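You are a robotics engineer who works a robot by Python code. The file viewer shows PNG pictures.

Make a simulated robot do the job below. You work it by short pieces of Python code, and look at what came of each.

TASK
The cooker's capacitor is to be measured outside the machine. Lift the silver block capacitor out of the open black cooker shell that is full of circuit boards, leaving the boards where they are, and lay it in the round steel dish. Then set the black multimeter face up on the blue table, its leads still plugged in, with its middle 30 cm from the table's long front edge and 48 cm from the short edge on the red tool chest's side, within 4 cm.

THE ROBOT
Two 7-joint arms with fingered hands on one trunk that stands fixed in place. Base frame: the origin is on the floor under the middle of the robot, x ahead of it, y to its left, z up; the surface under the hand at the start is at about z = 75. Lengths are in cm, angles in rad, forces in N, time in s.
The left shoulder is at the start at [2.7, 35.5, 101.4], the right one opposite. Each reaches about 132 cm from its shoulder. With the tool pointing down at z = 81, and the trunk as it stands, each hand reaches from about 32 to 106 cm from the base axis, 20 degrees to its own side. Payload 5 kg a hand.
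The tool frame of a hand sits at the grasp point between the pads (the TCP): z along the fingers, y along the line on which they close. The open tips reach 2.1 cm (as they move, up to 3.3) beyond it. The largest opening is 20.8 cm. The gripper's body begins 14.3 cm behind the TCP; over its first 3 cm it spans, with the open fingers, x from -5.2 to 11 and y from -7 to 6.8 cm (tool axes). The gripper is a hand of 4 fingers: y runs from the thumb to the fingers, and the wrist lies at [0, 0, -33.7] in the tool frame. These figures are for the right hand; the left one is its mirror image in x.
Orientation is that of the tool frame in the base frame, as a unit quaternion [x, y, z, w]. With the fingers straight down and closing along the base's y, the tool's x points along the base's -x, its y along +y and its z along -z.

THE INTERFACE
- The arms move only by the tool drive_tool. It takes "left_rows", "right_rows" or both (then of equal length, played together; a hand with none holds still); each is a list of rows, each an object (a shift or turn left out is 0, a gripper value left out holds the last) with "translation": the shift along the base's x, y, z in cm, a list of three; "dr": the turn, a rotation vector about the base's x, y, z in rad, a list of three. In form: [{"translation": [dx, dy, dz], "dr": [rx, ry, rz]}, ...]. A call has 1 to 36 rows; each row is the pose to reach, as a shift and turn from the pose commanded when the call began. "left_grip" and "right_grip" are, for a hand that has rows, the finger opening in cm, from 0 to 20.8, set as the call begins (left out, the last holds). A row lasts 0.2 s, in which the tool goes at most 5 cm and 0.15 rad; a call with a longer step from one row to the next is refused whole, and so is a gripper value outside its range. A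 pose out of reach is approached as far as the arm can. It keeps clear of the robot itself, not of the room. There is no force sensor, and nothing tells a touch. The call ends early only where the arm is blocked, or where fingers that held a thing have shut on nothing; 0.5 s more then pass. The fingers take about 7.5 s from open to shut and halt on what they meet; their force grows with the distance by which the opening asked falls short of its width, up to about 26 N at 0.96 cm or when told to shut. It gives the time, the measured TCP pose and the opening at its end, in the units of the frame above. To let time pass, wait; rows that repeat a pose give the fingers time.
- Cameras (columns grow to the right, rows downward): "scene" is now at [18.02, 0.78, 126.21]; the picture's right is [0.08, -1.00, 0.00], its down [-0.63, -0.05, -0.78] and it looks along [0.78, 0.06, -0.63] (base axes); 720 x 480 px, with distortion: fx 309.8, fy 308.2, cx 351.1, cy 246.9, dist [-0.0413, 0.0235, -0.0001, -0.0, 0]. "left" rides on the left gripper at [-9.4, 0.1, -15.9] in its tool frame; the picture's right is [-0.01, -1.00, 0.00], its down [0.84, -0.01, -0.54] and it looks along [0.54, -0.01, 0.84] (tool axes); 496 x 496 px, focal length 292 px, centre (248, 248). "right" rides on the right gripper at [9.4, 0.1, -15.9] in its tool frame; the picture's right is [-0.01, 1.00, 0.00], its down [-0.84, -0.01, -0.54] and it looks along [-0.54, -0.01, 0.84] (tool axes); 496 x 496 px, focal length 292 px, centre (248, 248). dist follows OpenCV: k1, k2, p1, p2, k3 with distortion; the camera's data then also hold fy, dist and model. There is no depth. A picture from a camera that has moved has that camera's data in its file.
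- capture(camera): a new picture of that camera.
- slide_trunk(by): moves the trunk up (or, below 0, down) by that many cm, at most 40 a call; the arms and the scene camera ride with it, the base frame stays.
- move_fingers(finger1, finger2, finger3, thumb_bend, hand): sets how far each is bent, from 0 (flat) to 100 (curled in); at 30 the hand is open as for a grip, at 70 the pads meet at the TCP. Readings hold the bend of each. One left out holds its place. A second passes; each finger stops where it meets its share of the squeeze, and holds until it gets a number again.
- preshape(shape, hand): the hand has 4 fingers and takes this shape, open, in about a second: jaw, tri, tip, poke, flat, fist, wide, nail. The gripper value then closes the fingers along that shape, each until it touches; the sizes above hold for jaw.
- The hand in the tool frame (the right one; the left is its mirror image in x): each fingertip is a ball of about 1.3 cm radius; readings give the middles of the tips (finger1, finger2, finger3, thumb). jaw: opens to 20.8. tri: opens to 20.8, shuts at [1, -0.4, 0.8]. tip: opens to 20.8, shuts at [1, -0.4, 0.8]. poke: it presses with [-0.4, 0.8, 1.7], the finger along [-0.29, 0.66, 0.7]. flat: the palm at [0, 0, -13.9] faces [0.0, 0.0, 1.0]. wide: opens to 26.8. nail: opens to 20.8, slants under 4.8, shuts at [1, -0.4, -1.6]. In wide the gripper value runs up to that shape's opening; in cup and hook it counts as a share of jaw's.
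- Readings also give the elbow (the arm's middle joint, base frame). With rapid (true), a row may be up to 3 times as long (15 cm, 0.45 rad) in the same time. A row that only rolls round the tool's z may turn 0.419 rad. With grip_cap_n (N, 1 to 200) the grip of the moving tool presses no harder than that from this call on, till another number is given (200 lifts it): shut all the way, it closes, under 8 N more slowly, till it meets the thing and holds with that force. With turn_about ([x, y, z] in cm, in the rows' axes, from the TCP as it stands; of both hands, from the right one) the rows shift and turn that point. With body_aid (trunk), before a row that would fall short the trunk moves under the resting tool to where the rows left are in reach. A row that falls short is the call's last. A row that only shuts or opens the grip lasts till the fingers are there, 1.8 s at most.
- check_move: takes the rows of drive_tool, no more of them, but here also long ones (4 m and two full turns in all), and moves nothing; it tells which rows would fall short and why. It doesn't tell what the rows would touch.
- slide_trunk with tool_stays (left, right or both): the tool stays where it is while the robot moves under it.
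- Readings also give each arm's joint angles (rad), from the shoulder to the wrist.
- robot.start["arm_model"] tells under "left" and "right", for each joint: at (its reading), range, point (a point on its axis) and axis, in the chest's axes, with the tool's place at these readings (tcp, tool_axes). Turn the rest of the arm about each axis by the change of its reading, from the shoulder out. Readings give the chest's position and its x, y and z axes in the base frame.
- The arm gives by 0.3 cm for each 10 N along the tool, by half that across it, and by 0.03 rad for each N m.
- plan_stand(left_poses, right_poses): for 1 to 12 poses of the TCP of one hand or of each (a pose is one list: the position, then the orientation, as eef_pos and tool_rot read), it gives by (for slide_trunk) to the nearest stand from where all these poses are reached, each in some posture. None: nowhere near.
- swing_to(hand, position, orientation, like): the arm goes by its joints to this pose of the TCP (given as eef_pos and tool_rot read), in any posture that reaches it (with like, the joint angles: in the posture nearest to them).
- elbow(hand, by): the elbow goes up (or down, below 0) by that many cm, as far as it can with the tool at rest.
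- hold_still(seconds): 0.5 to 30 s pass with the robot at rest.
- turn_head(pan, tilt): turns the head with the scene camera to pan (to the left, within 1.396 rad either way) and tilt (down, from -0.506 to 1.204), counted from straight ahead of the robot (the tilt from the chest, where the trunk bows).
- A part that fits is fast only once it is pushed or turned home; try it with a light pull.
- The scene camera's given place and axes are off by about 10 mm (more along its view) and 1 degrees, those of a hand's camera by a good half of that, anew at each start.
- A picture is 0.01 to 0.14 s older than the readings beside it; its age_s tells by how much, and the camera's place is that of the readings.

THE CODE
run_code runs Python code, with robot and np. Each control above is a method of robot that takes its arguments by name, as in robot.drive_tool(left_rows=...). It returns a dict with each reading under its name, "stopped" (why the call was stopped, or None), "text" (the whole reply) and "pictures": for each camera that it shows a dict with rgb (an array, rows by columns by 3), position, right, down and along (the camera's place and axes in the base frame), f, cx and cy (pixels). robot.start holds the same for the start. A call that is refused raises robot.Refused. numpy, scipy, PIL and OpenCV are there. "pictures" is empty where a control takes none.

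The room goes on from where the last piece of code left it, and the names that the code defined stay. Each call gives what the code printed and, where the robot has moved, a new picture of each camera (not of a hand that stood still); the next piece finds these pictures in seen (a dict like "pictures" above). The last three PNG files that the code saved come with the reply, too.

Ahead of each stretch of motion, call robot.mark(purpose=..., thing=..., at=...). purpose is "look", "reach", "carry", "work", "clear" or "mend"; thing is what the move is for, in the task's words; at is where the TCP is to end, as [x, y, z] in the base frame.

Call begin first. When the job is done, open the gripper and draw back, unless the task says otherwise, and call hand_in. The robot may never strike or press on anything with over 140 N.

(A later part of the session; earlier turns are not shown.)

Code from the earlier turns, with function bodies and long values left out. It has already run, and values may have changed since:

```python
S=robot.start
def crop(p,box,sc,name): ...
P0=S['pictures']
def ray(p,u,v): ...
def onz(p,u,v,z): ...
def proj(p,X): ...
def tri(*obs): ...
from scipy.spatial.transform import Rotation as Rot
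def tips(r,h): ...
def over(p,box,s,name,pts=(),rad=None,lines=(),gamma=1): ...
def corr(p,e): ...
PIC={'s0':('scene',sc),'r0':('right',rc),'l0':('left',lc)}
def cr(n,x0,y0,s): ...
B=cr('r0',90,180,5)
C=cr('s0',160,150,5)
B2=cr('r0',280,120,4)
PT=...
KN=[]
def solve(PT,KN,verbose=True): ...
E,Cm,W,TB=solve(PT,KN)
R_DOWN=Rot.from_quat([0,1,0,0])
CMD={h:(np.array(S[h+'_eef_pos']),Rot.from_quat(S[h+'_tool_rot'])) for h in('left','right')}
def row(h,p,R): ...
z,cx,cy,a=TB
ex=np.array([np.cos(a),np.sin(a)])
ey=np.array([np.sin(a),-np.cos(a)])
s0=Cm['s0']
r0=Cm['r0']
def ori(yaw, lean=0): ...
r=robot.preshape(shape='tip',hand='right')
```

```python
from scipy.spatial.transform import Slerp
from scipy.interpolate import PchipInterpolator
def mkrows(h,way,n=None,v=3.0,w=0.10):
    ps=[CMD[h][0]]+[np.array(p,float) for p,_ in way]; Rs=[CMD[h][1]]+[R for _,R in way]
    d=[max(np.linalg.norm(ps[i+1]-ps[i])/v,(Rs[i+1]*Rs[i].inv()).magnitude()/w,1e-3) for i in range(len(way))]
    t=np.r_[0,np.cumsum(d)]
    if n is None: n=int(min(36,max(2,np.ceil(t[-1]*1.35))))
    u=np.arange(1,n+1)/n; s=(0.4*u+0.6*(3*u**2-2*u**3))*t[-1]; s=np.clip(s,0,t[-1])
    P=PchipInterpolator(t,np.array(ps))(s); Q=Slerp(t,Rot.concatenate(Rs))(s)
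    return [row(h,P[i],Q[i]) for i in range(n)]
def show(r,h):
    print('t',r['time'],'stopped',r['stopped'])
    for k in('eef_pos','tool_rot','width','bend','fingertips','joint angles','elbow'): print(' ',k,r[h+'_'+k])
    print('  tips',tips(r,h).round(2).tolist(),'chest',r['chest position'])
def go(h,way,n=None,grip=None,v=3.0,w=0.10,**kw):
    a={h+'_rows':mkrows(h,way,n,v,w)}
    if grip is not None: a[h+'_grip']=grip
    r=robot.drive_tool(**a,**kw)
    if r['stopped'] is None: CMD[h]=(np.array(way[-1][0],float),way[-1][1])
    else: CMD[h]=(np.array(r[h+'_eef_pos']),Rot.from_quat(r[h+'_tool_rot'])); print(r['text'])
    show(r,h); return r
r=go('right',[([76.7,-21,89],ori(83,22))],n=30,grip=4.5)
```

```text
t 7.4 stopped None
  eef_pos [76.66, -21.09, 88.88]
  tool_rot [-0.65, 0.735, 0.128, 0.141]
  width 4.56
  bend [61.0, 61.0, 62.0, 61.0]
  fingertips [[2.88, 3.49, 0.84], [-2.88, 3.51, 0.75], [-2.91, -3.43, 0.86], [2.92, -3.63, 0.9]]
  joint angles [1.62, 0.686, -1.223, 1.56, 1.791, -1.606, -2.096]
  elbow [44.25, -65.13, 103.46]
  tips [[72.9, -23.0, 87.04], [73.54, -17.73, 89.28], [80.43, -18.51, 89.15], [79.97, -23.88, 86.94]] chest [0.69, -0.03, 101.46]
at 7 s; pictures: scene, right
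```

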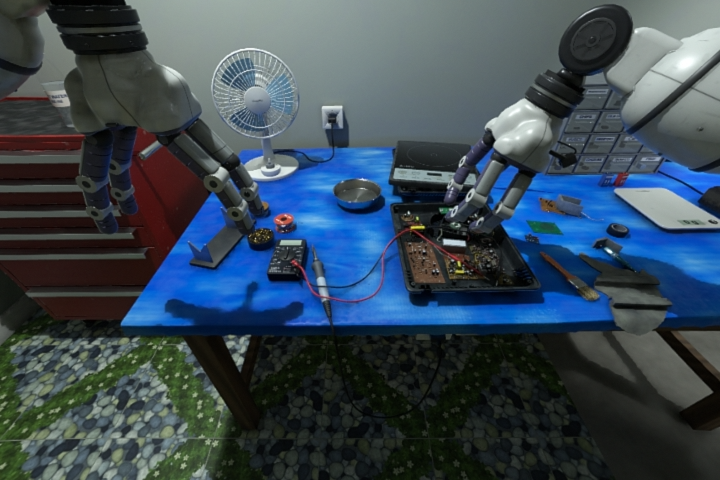

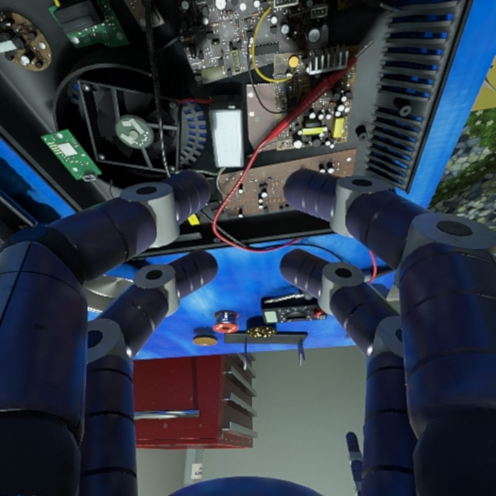

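```python
r1=r; P1=dict(seen); PIC['r1']=('right',P1['right']); PIC['s1']=('scene',P1['scene'])
over(P1['right'],(140,40,380,260),5,'a.png',gamma=.7)
over(P1['scene'],(380,190,540,310),7,'b.png',gamma=.7)
over(corr(P1['right'],E['right']),(0,0,496,380),2.5,'c.png',tips(r,'right'),1.3,lines=[[W[k] for k in('cap_fl','cap_fr','cap_nr','cap_nl','cap_fl')]],gamma=.6)
```

```text
at 7 s; pictures: a.png, b.png, c.png
```

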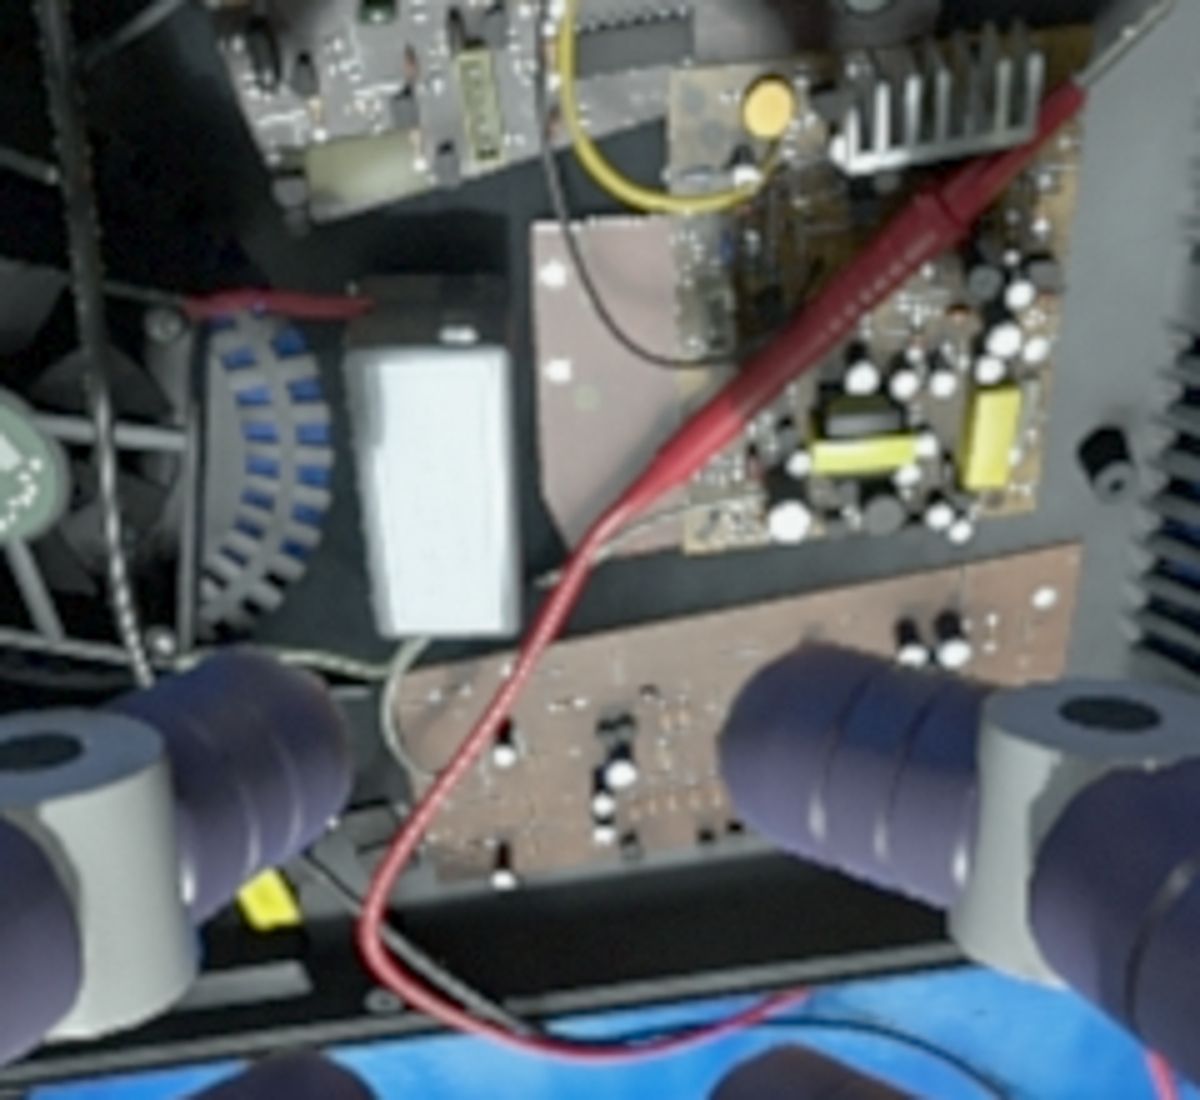

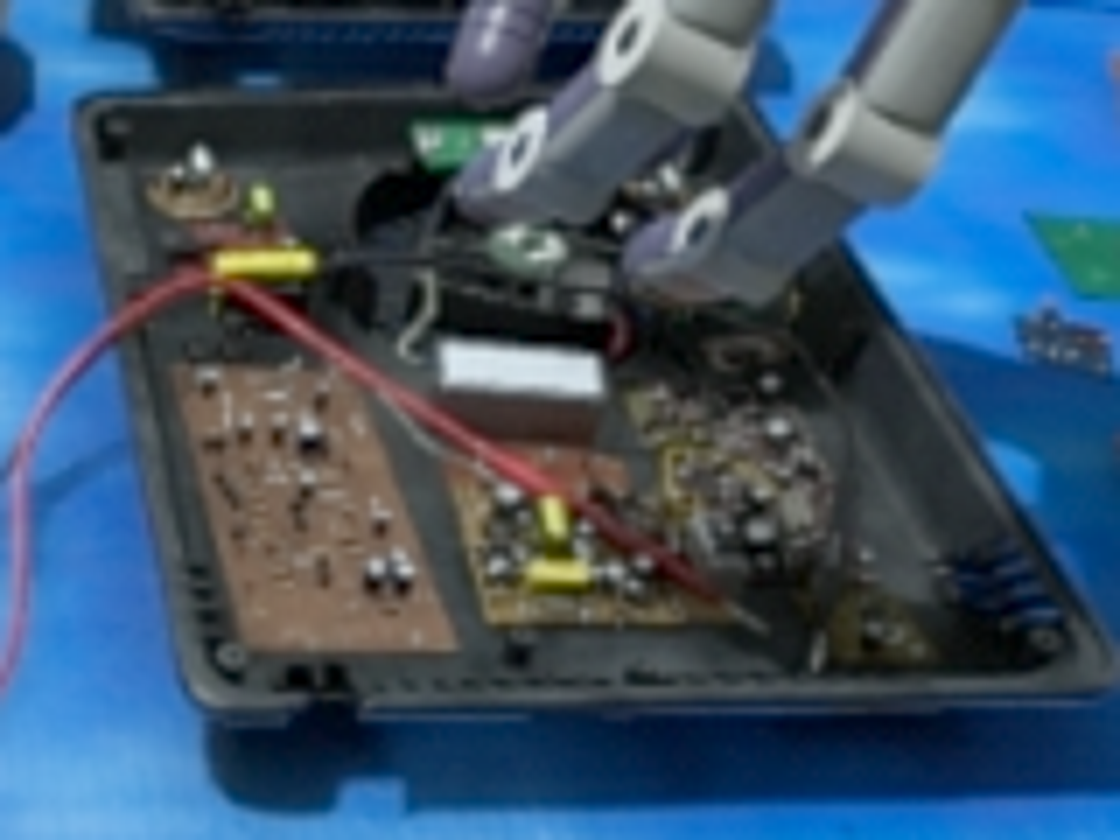

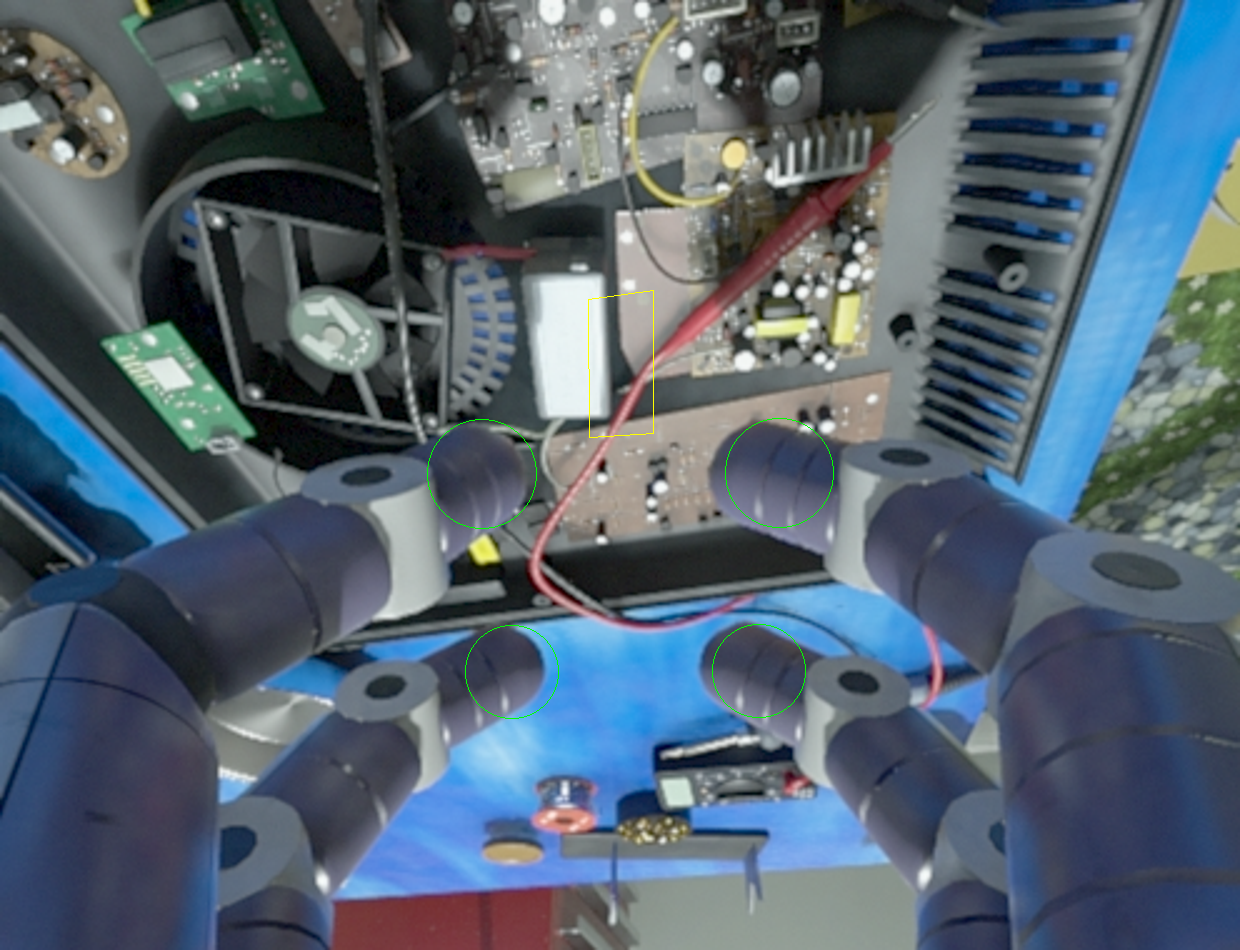

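```python
D=cr('r1',140,40,5); D2=cr('r1',0,0,2.5); S1=cr('s1',380,190,7)
PT['cap_fl'].append(D(380,637));PT['cap_fr'].append(D(350,349));PT['cap_nr'].append(D(512,345));PT['cap_nl'].append(D(521,635))
PT['brown_nr'].append(D(1081,543));PT['yel'].append(D(995,438));PT['hub'].append(D2(337,330));PT['ptip'].append(D2(935,101));PT['green'].append(D2(171,372))
PT['yel2']=[B(622,398),D(862,456),S1(552,518)]
PT['c1']=[B(663,430),D(789,522),S1(508,494)]
PT['c2']=[B(818,335),D(955,655)]
PT['c2']=[B(788,331),D(954,655),S1(400,570)]
PT['c3']=[B(853,511),D(621,774),S1(310,431)]
PT['fan1']=[B(526,662),D(165,325)]
PT['fan2']=[B(482,777),D2(216,219)]
PT['fan3']=[B(646,818),D2(255,392)]
PT['spool']=[C(620,347),D2(563,820)]
PT['stand1'].append(D2(755,897))
PT['guard']=[B(512,355),D(937,212)]
for X,o in zip(tips(r1,'right'),[D2(767,474),D2(748,670),D2(498,672),D2(470,477)]): KN.append((X,o,1.2))
E,Cm,W,TB=solve(PT,KN)
```

```text
cost 40.90572062073465 223 109
{'scene': array([ 0.558,  0.236, -0.151, -0.017,  0.005,  0.026]), 'right': array([ 0.069, -0.046, -0.293,  0.   ,  0.005, -0.001]), 'left': array([-0.725,  0.374, -0.026, -0.001,  0.001,  0.002])}
table [74.623 52.395 50.793  0.056] [0.235 0.205 0.283 0.003]
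cap_fl [ 80.07 -18.09  77.71] [0.09 0.12 0.17] [0.5, 0.4, 0.1]
cap_fr [ 79.3  -23.69  77.7 ] [0.09 0.11 0.19] [0.7, 0.5, 0.0]
cap_nr [ 76.76 -23.4   77.72] [0.08 0.1  0.17] [0.5, 0.3, 0.3]
cap_nl [ 77.41 -17.79  77.76] [0.08 0.11 0.15] [0.4, 0.3, 0.1]
brown_nl [ 65.95 -10.08  76.23] [0.32 0.11 0.48] [0.4, 0.3]
brown_nr [ 66.47 -16.85  75.73] [0.09 0.09 0.14] [0.3, 0.6, 0.3]
yel [ 68.78 -20.26  77.06] [0.08 0.09 0.13] [0.2, 0.1, 0.0]
hub [ 86.15 -22.55  77.53] [0.12 0.12 0.19] [0.2, 0.5, 0.2]
ptip [ 66.98 -26.38  76.5 ] [0.1  0.09 0.16] [0.3, 0.8, 0.2]
green [ 91.89 -22.46  78.61] [0.16 0.14 0.2 ] [0.2, 0.6, 0.3]
post_r [ 64.88 -33.63  78.78] [0.4  0.35 0.6 ] [0.3, 0.2]
post_l [63.49 -9.16 78.25] [0.26 0.11 0.41] [0.3, 0.2]
dish_c [102.7    4.47  75.8 ] [1.03 0.31 0.7 ] [3.9, 0.5]
iron_a [66.12 10.84 76.51] [0.17 0.14 0.23] [0.5, 0.8, 1.8]
iron_b [59.6   8.93 76.31] [0.16 0.15 0.24] [0.2, 0.1]
met_nl [66.18 22.85 77.4 ] [0.15 0.13 0.25] [0.1, 0.0]
redplug [68.84 17.04 78.84] [0.15 0.17 0.32] [1.1, 0.3]
stand1 [71.73 42.74 80.95] [0.19 0.33 0.94] [2.0, 0.1, 4.2]
stand2 [70.72 38.01 81.75] [0.15 0.14 0.31] [0.5, 0.2]
stand3 [69.34 37.09 75.75] [0.18 0.16 0.34] [0.6, 0.2]
yel2 [ 71.08 -20.45  77.37] [0.08 0.09 0.14] [0.4, 0.3, 0.2]
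c1 [ 72.32 -19.25  77.3 ] [0.08 0.1  0.14] [0.3, 0.2, 0.2]
c2 [ 68.95 -15.33  76.81] [0.08 0.1  0.13] [0.5, 0.2, 0.1]
c3 [ 75.86 -13.15  76.93] [0.09 0.11 0.16] [0.4, 0.5, 0.5]
fan1 [ 82.12 -24.38  77.53] [0.1  0.12 0.21] [0.1, 0.0]
fan2 [ 88.08 -26.53  77.49] [0.16 0.13 0.24] [0.2, 0.1]
fan3 [ 90.23 -20.58  77.51] [0.16 0.15 0.22] [0.1, 0.0]
spool [87.54 24.02 77.63] [0.21 0.26 0.24] [0.7, 0.4]
guard [ 69.99 -23.94  76.5 ] [0.09 0.1  0.17] [0.3, 0.1]
at 7 s; pictures: none, as the robot has not moved
```

```python
r0c,r1c,s1c=Cm['r0'],Cm['r1'],Cm['s1']
# capacitor base height
for z in(76,75.5,75.2,75,74.8): print(z,(proj(r1c,[76.76,-23.4,z])+.5-[140,40])*5,(proj(r0c,[76.76,-23.4,z])+.5-[90,180])*5)
def curve3(pa,ca,pb,cb):
    cb=np.array([c[1:] for c in cb]); t=np.linspace(0,len(cb)-1,300); cbb=np.c_[np.interp(t,range(len(cb)),cb[:,0]),np.interp(t,range(len(cb)),cb[:,1])]
    out=[]
    for c in ca:
        o,d=ray(pa,*c[1:]); zs=np.linspace(74,84,201); X=o+np.outer((zs-o[2])/d[2],d); q=proj(pb,X)
        dd=np.linalg.norm(q[:,None]-cbb[None],axis=2).min(1); i=dd.argmin(); out.append(X[i]); print(X[i].round(2),round(dd[i],2))
    return np.array(out)
redD=[D(*q) for q in[(1070,95),(937,212),(800,340),(720,420),(650,485),(590,550),(540,640),(490,725),(430,810),(380,890),(372,950),(440,1015),(560,1050)]]
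redB=[B(*q) for q in[(458,305),(512,355),(580,415),(650,478),(720,535),(790,590),(850,645),(900,680),(940,690),(990,675),(1050,632),(1120,560),(1165,475),(1175,350)]]
RED=curve3(r1c,redD,r0c,redB)
print('black')
BLK=curve3(r1c,[D(*q) for q in[(50,20),(80,230),(100,420),(125,620)]],r0c,[B(*q) for q in[(290,560),(320,615),(380,655),(470,682),(560,703),(680,724),(750,725),(815,715)]])
print('fan frame',onz(r1c,*D(195,310)[1:],77.5),onz(r1c,*D(190,650)[1:],77.5))
print('red wire',tri((r1c,*D(260,298)[1:]),(r0c,*B(513,630)[1:])))
print('board edge',onz(r1c,*D(533,225)[1:],75.7),onz(r1c,*D(542,490)[1:],75.7))
print('yellow part',tri((r1c,*D(275,925)[1:]),(r0c,*B(922,715)[1:])))
```

```text
76 [511.26  289.783] [548.198 514.468]
75.5 [511.284 274.324] [550.211 505.093]
75.2 [511.299 265.223] [551.403 499.545]
75 [511.308 259.227] [552.191 495.877]
74.8 [511.318 253.287] [552.974 492.233]
[ 68.21 -25.38  76.55] 0.12
[ 69.98 -23.94  76.5 ] 0.3
[ 72.08 -22.17  76.5 ] 0.19
[ 73.45 -20.93  76.55] 0.19
[ 74.75 -19.83  76.55] 0.06
[ 75.97 -18.65  76.6 ] 0.22
[ 77.14 -17.09  77.1 ] 0.35
[ 78.38 -15.5   77.6 ] 0.31
[ 79.95 -13.78  78.1 ] 0.28
[ 81.43 -11.93  78.55] 0.11
[83.05 -6.41 75.65] 0.11
[80.69 -8.54 79.6 ] 0.7
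[ 77.55 -11.44  82.95] 0.09
black
[ 82.25 -28.58  77.45] 0.03
[ 82.73 -26.13  77.95] 0.07
[ 83.51 -23.3   78.1 ] 0.08
[ 84.59 -19.36  78.  ] 0.11
fan frame [ 81.585 -24.533  77.5  ] [ 83.829 -18.129  77.5  ]
red wire (array([ 80.48, -24.66,  77.66]), [0.01, 0.01])
board edge [ 76.28  -24.233  75.7  ] [ 76.771 -19.436  75.7  ]
yellow part (array([ 84.26, -10.48,  77.96]), [0.05, 0.05])
at 7 s; pictures: none, as the robot has not moved
```

```python
Rt=Rot.from_quat(r1['right_tool_rot']); pt=np.array(r1['right_eef_pos'])
def intool(o,xx):
    c,d=ray(r1c,*o[1:]); c=Rt.inv().apply(c-pt); d=Rt.inv().apply(d); return c+d*(xx-c[0])/d[0]
for xx in(4.2,4.5): print([intool(D2(*q),xx).round(2) for q in[(905,457),(366,476),(1136,571)]])
for xx in(-1.6,-1.3): print([intool(D2(*q),xx).round(2) for q in[(858,682),(384,687)]])
over(P1['right'],(150,150,350,300),6,'a.png',gamma=.5)
over(P1['right'],(150,70,290,200),8,'b.png',gamma=.5)
over(P0['right'],(170,270,260,355),12,'c.png',gamma=.5)
```

```text
[array([ 4.2 ,  5.79, -1.62]), array([ 4.2 , -5.  , -2.31]), array([ 4.2 ,  7.59, -6.48])]
[array([ 4.5 ,  5.46, -2.43]), array([ 4.5 , -4.72, -3.08]), array([ 4.5 ,  7.16, -7.02])]
[array([-1.6 ,  5.79, -1.55]), array([-1.6 , -5.94, -1.54])]
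[array([-1.3 ,  5.64, -1.94]), array([-1.3 , -5.78, -1.93])]
at 7 s; pictures: a.png, b.png, c.png
```

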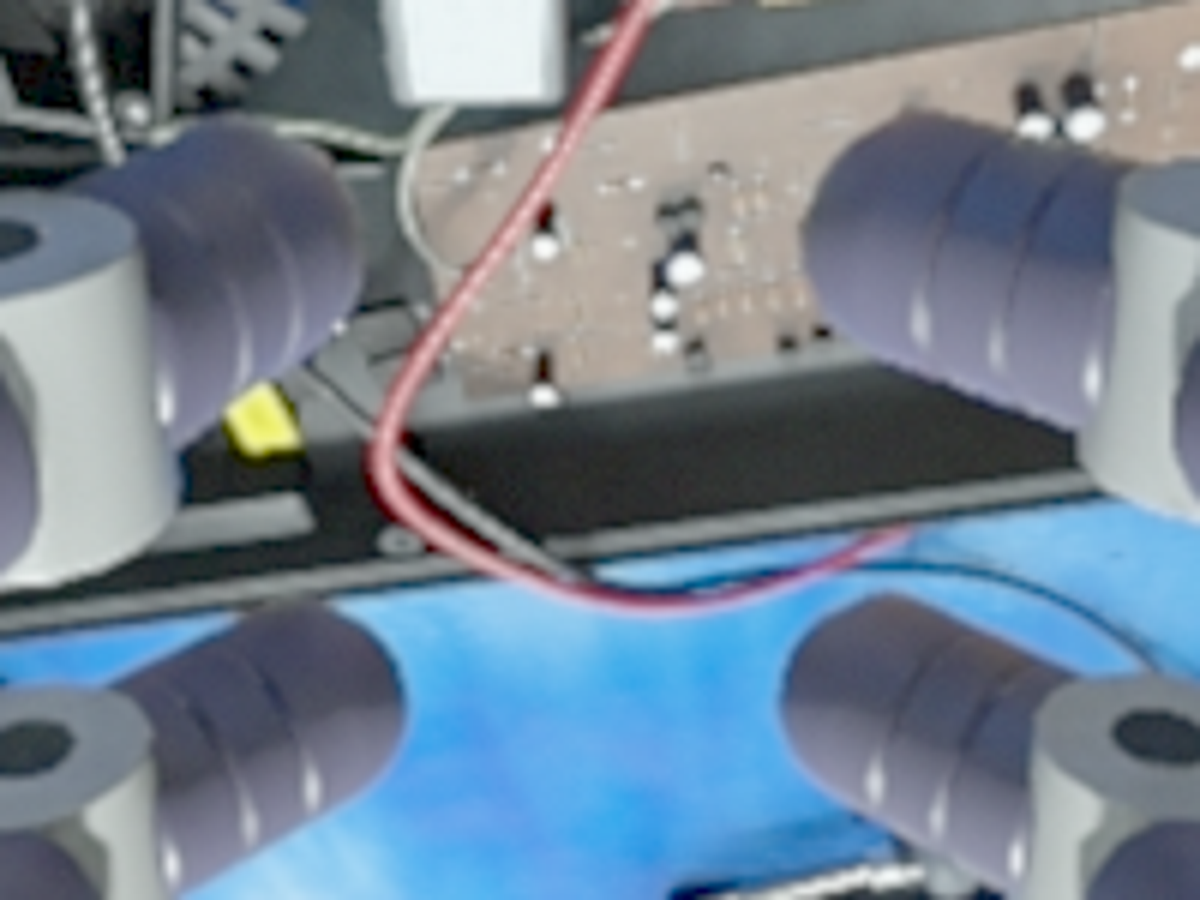

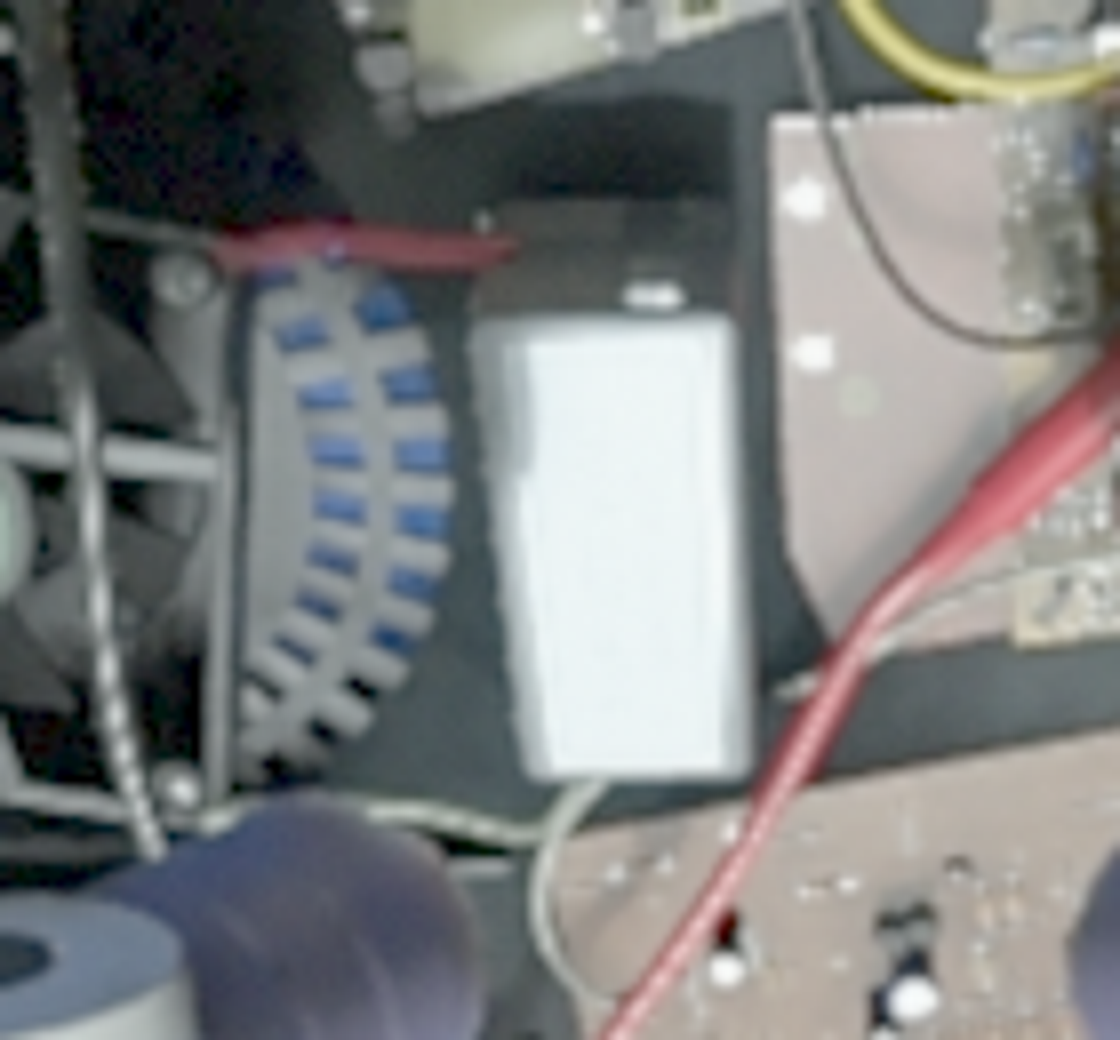

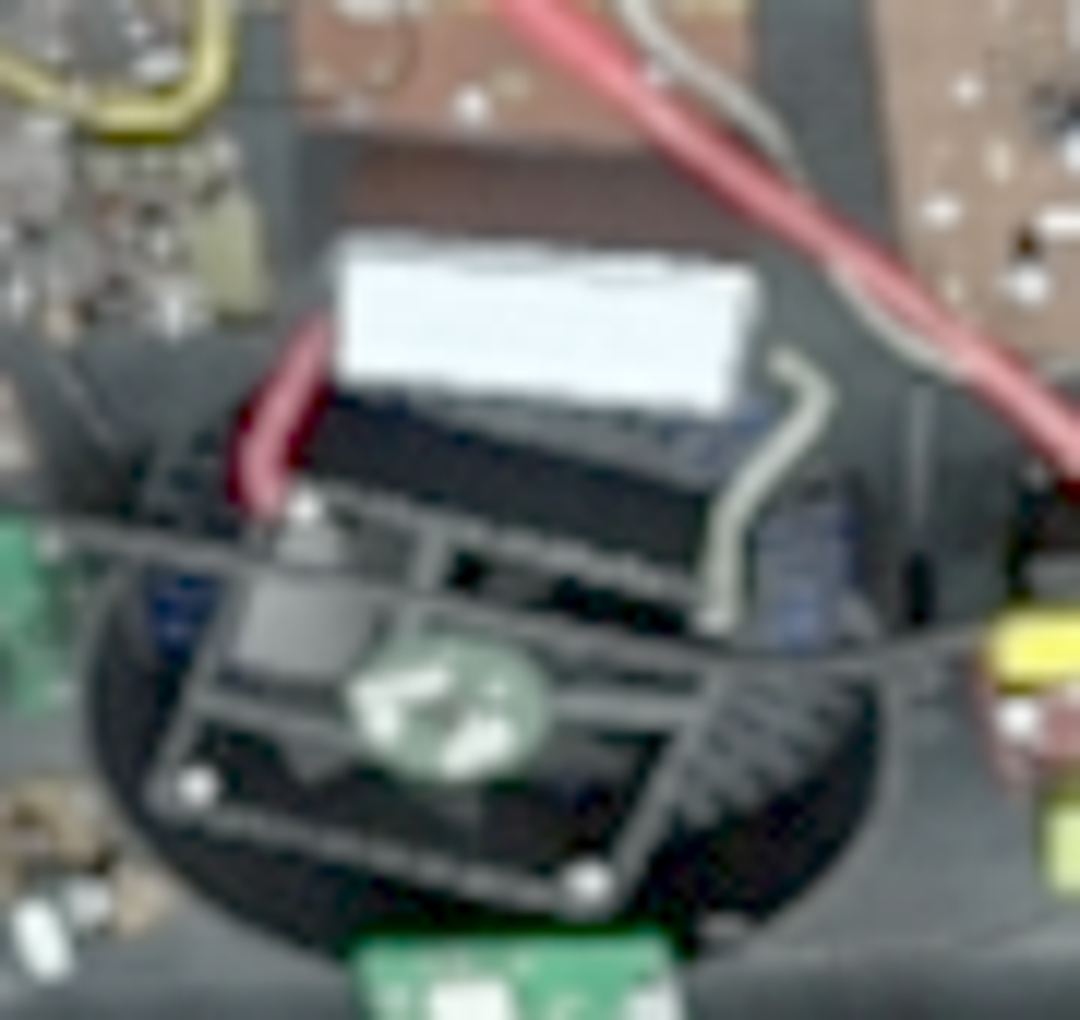

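```python
RG=ori(89,22); PIN=np.array([2.9,0,0.85])
pinch=np.array([78.26,-21.32,77.2])
tcp=pinch-RG.apply(PIN); print(tcp)
robot.mark(purpose='reach',thing='silver block capacitor',at=[float(v) for v in tcp])
r=go('right',[(tcp+[0.04,0.09,3.1],RG)],n=7,grip=3.2)
```

```text
[ 78.301 -18.95   79.074]
t 9.2 stopped None
  eef_pos [78.22, -18.81, 82.17]
  tool_rot [-0.688, 0.7, 0.136, 0.134]
  width 3.16
  bend [64.0, 64.0, 64.0, 64.0]
  fingertips [[2.89, 2.85, 0.83], [-2.96, 2.74, 0.77], [-2.9, -2.79, 0.82], [2.94, -2.9, 0.86]]
  joint angles [1.553, 0.641, -1.257, 1.508, 1.761, -1.557, -2.238]
  elbow [45.67, -63.01, 100.32]
  tips [[75.32, -21.13, 80.33], [75.53, -15.73, 82.58], [81.06, -15.86, 82.48], [81.07, -21.26, 80.25]] chest [0.71, 0.03, 101.31]
at 9 s; pictures: scene, right
```

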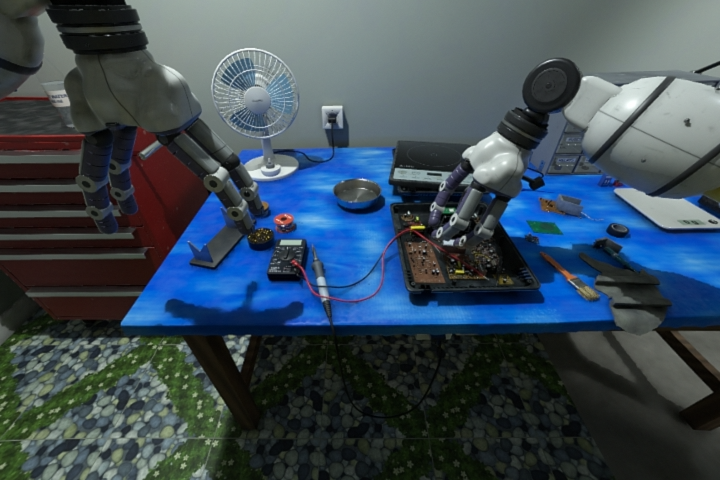

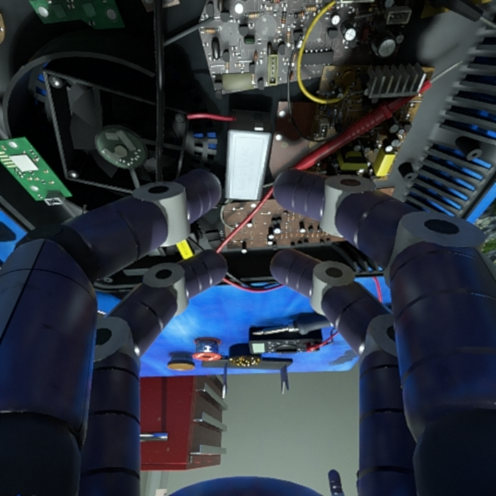

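```python
r2=r;P2=dict(seen);PIC['r2']=('right',P2['right'])
c=corr(P2['right'],E['right'])
T=tips(r,'right')
over(c,(160,90,340,240),7,'a.png',list(T[[0,3]])+list(T[[0,3]]-[0,0,3.1]),1.3,lines=[[W[k] for k in('cap_fl','cap_fr','cap_nr','cap_nl','cap_fl')],[[81.585,-24.533,77.5],[83.829,-18.129,77.5]],RED[:10]],gamma=.5)
```

```text
at 9 s; pictures: a.png
```

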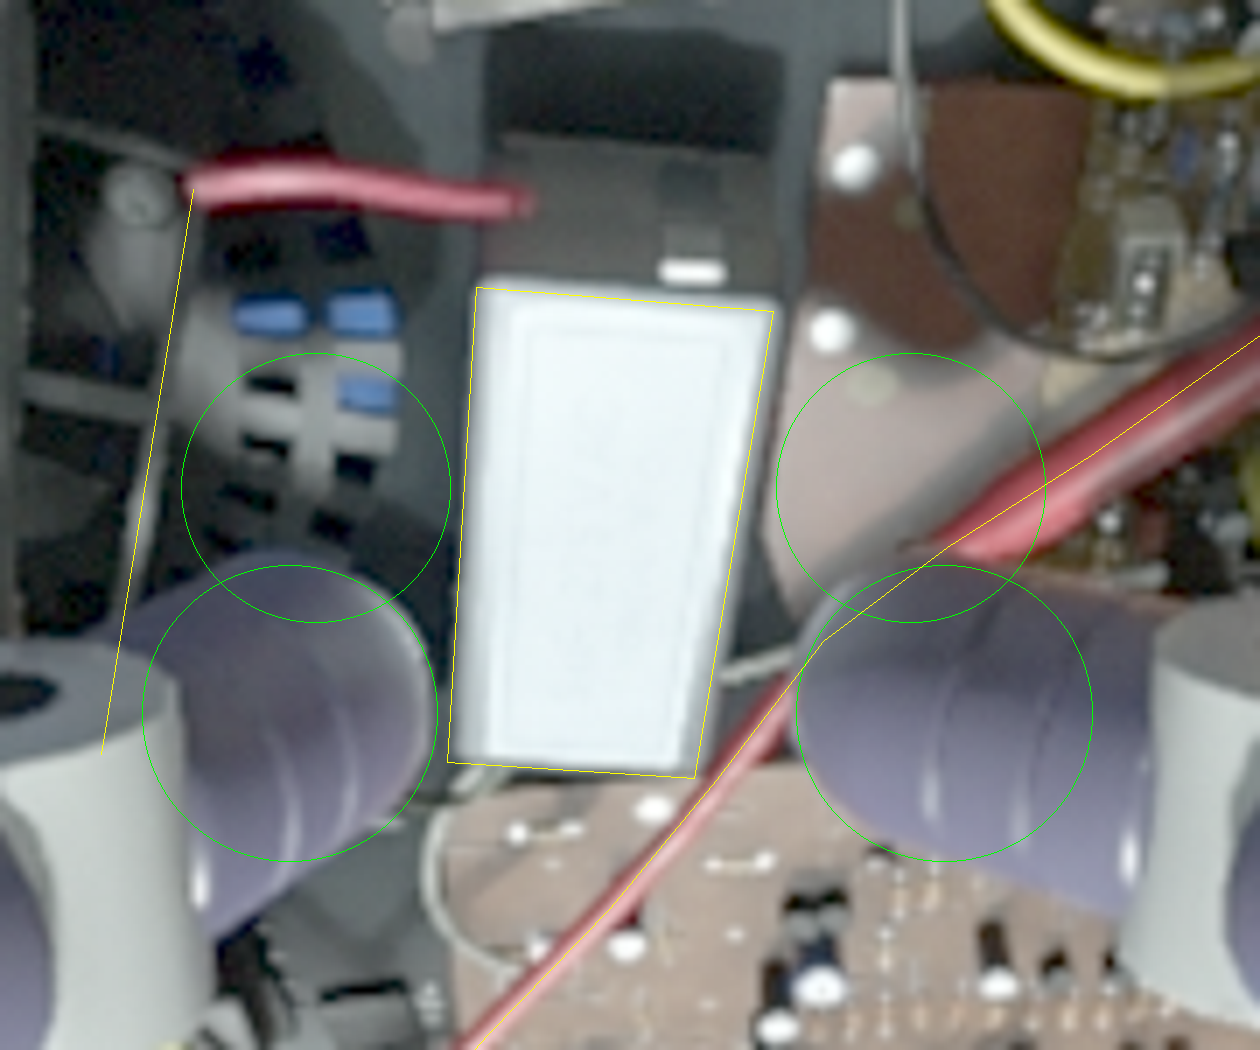

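```python
p=CMD['right'][0]+[0.06,-0.2,-3.07]
r=go('right',[(p,RG)],n=6)
if r['stopped'] is None and r['right_eef_pos'][2]<79.35:
    r=go('right',[(p,RG)],n=1,grip=1.5,grip_cap_n=14)
```

```text
t 10.7 stopped None
  eef_pos [78.26, -18.93, 79.54]
  tool_rot [-0.687, 0.701, 0.134, 0.134]
  width 3.07
  bend [64.0, 64.0, 64.0, 64.0]
  fingertips [[2.89, 2.85, 0.83], [-2.96, 2.74, 0.77], [-2.9, -2.79, 0.82], [2.87, -2.76, 0.79]]
  joint angles [1.522, 0.648, -1.26, 1.524, 1.737, -1.534, -2.239]
  elbow [45.42, -63.38, 99.15]
  tips [[75.36, -21.25, 77.7], [75.58, -15.84, 79.94], [81.11, -15.99, 79.85], [80.97, -21.35, 77.73]] chest [0.68, 0.05, 101.32]
at 11 s; pictures: scene, right
```

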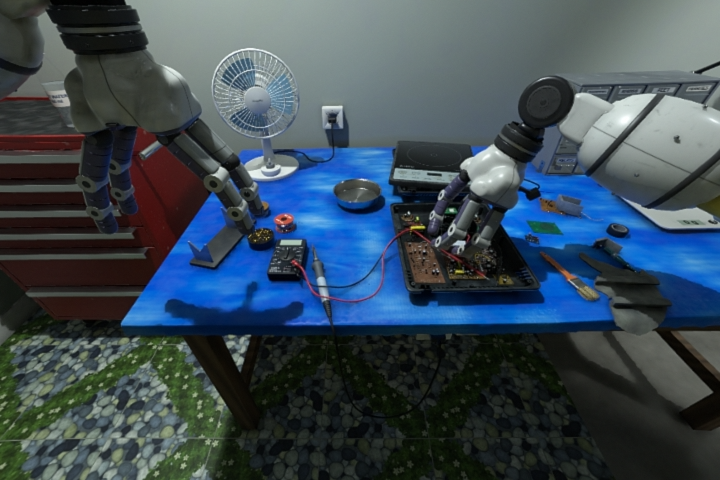

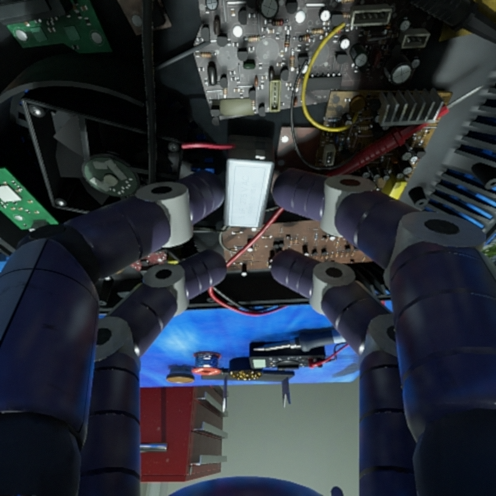

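```python
r3=r;P3=dict(seen);PIC['r3']=('right',P3['right'])
c=corr(P3['right'],E['right'])
T=tips(r,'right')
over(c,(150,110,330,260),7,'a.png',list(T[[0,3]]),1.3,lines=[[W[k] for k in('cap_fl','cap_fr','cap_nr','cap_nl','cap_fl')],[[81.585,-24.533,77.5],[83.829,-18.129,77.5]],RED[:10]],gamma=.5)
over(corr(P3['scene'],E['scene']),(400,190,520,290),9,'b.png',list(T),1.3,lines=[[W[k] for k in('cap_fl','cap_fr','cap_nr','cap_nl','cap_fl')]],gamma=.6)
print(r['text'])
```

```text
time: 10.7
left_eef_pos: [59.46, 31.68, 98.1]
left_tool_rot: [-0.01, 1.0, 0.0, -0.001]
left_width: 20.77
left_shape: jaw
left_bend: [30.0, 30.0, 30.0, 30.0]
left_fingertips: [[-2.95, 11.82, 0.78], [2.88, 11.75, 0.76], [2.93, -11.68, 0.8], [-2.82, -11.69, 0.78]]
left_joint angles: [1.813, 0.787, -1.204, 1.861, -1.253, 2.011, -0.377]
left_elbow: [39.95, 69.06, 110.43]
right_eef_pos: [78.26, -18.93, 79.54]
right_tool_rot: [-0.687, 0.701, 0.134, 0.134]
right_width: 3.07
right_shape: tip
right_bend: [64.0, 64.0, 64.0, 64.0]
right_fingertips: [[2.89, 2.85, 0.83], [-2.96, 2.74, 0.77], [-2.9, -2.79, 0.82], [2.87, -2.76, 0.79]]
right_joint angles: [1.522, 0.648, -1.26, 1.524, 1.737, -1.534, -2.239]
right_elbow: [45.42, -63.38, 99.15]
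right joints allow a turn about the tool's z of: [5.236, -0.698]
trunk travel left (down, up): [-39.2, 22.9]
chest position: [0.68, 0.05, 101.32]
chest axes: [[0.9996, 0.0001, -0.0288], [-0.0001, 1.0, -0.0002], [0.0288, 0.0002, 0.9996]]
head pan, tilt: [0.08, 0.679]
at 11 s; pictures: a.png, b.png
```

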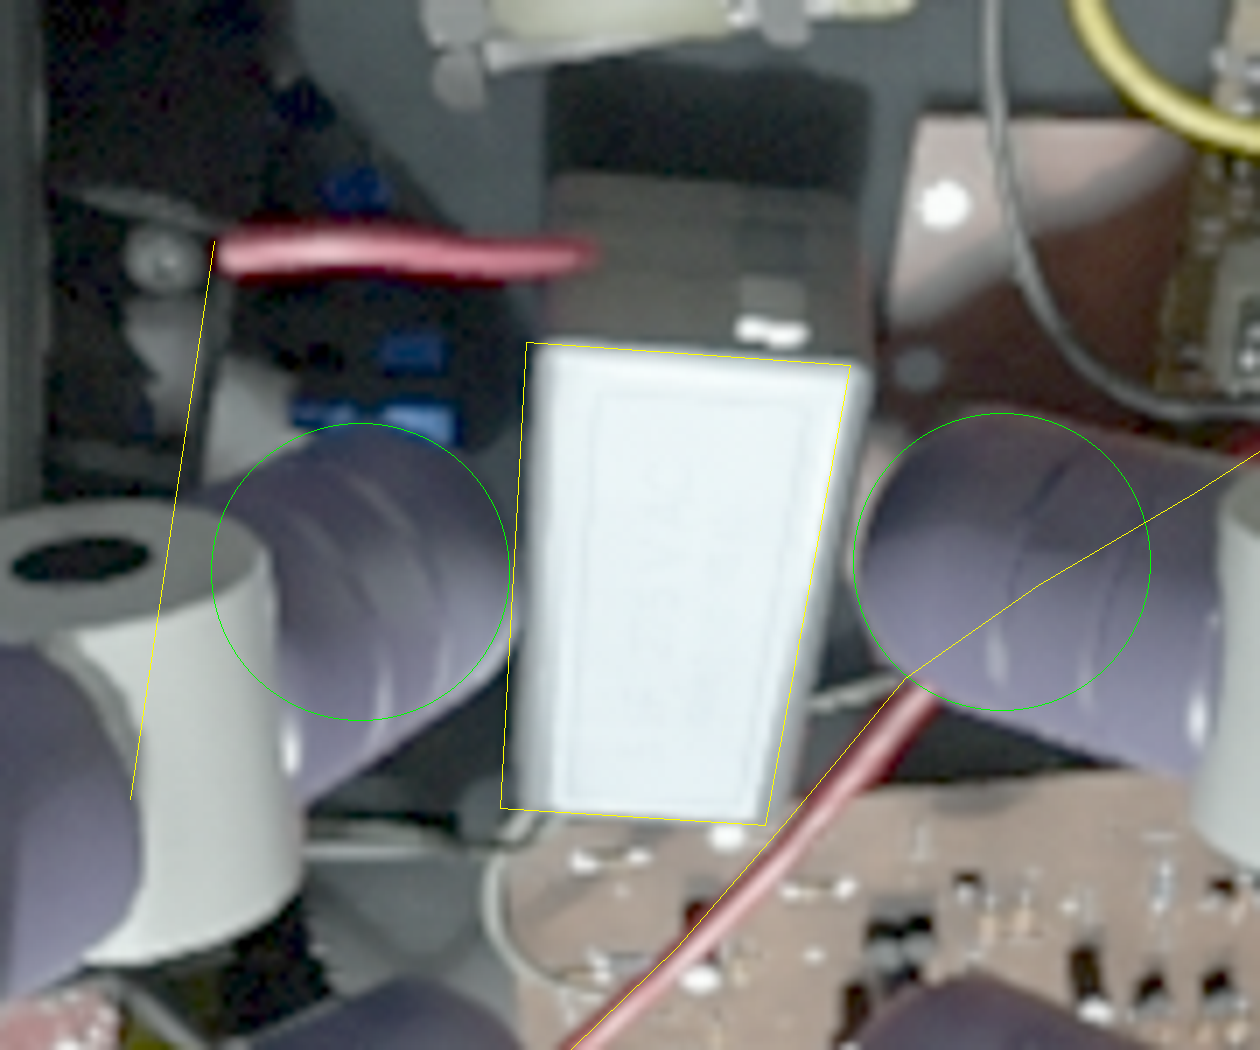

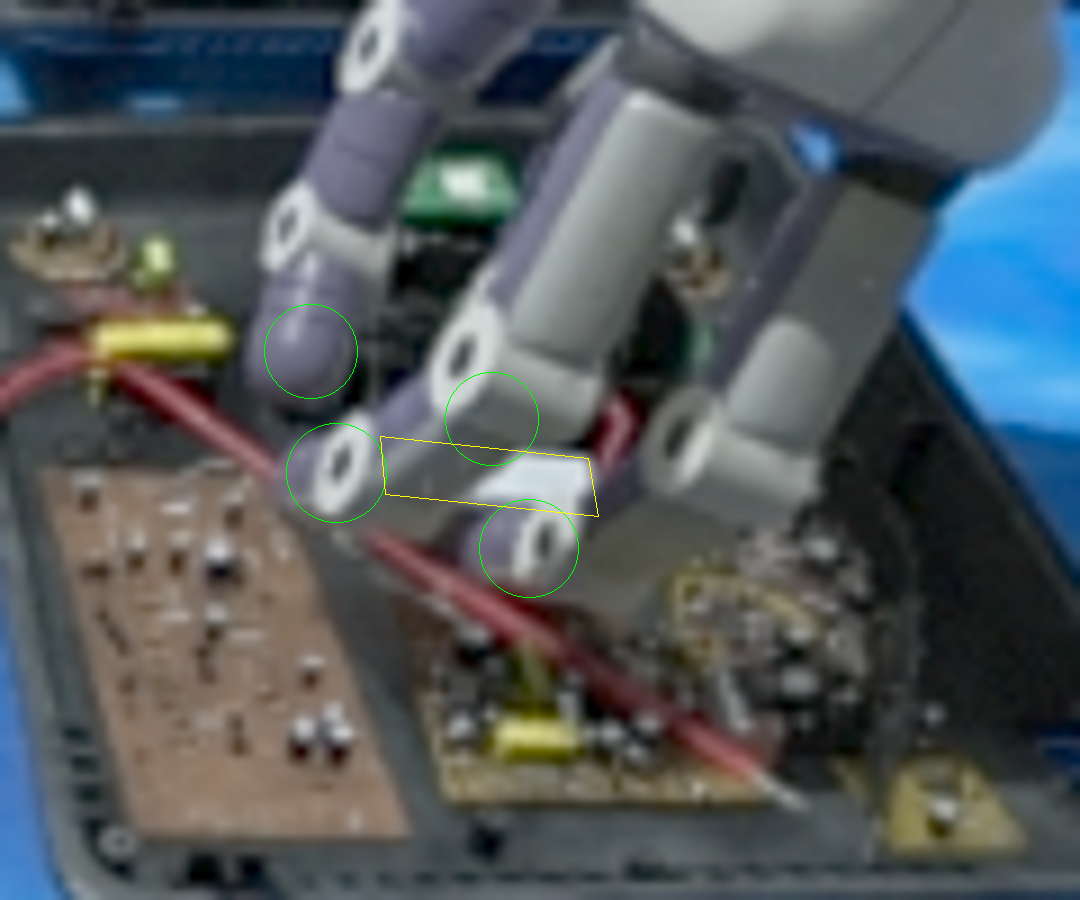

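```python
p=CMD['right'][0]+[-0.15,0,0.05]
r=go('right',[(p,RG)],n=3,grip=2.6,grip_cap_n=14)
```

```text
t 12.2 stopped None
  eef_pos [78.36, -19.05, 79.56]
  tool_rot [-0.689, 0.7, 0.133, 0.133]
  width 2.59
  bend [66.0, 67.0, 67.0, 65.0]
  fingertips [[2.89, 2.31, 0.72], [-2.86, 2.21, 0.72], [-2.84, -2.1, 0.67], [2.95, -2.49, 0.79]]
  joint angles [1.52, 0.649, -1.26, 1.524, 1.737, -1.536, -2.241]
  elbow [45.45, -63.44, 99.31]
  tips [[76.01, -21.43, 77.83], [76.2, -16.09, 79.95], [80.51, -16.2, 79.98], [80.81, -21.54, 77.73]] chest [0.7, 0.04, 101.31]
at 12 s; pictures: scene, right
```

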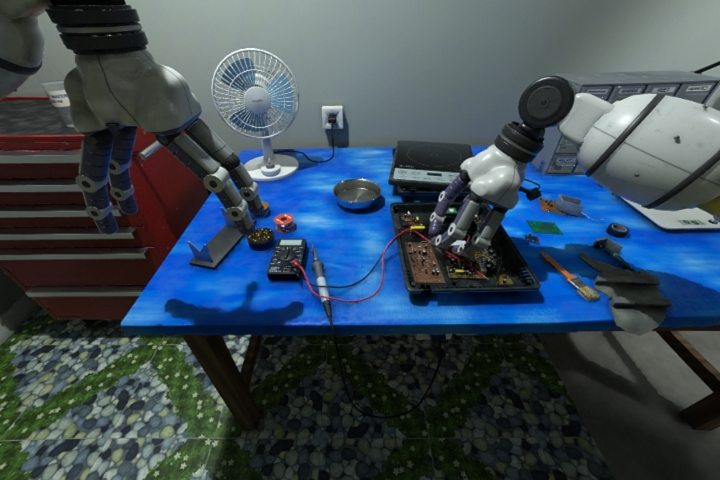

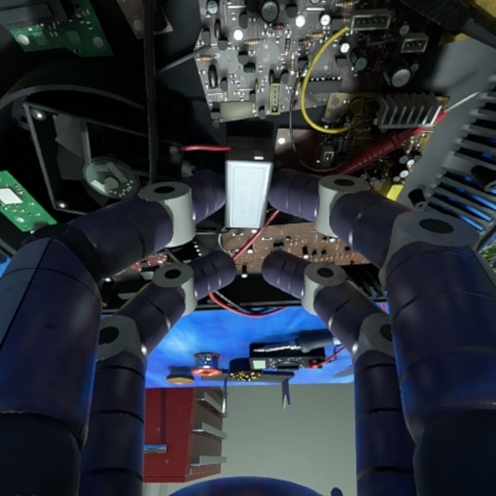

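```python
r4=r;P4=dict(seen)
c=corr(P4['right'],E['right'])
T=tips(r,'right')
over(c,(150,110,330,260),7,'a.png',list(T[[0,3]]),1.3,lines=[[W[k] for k in('cap_fl','cap_fr','cap_nr','cap_nl','cap_fl')],[[81.585,-24.533,77.5],[83.829,-18.129,77.5]],RED[:10]],gamma=.5)
over(c,(150,120,350,330),5,'b.png',gamma=.5)
```

```text
at 12 s; pictures: a.png, b.png
```

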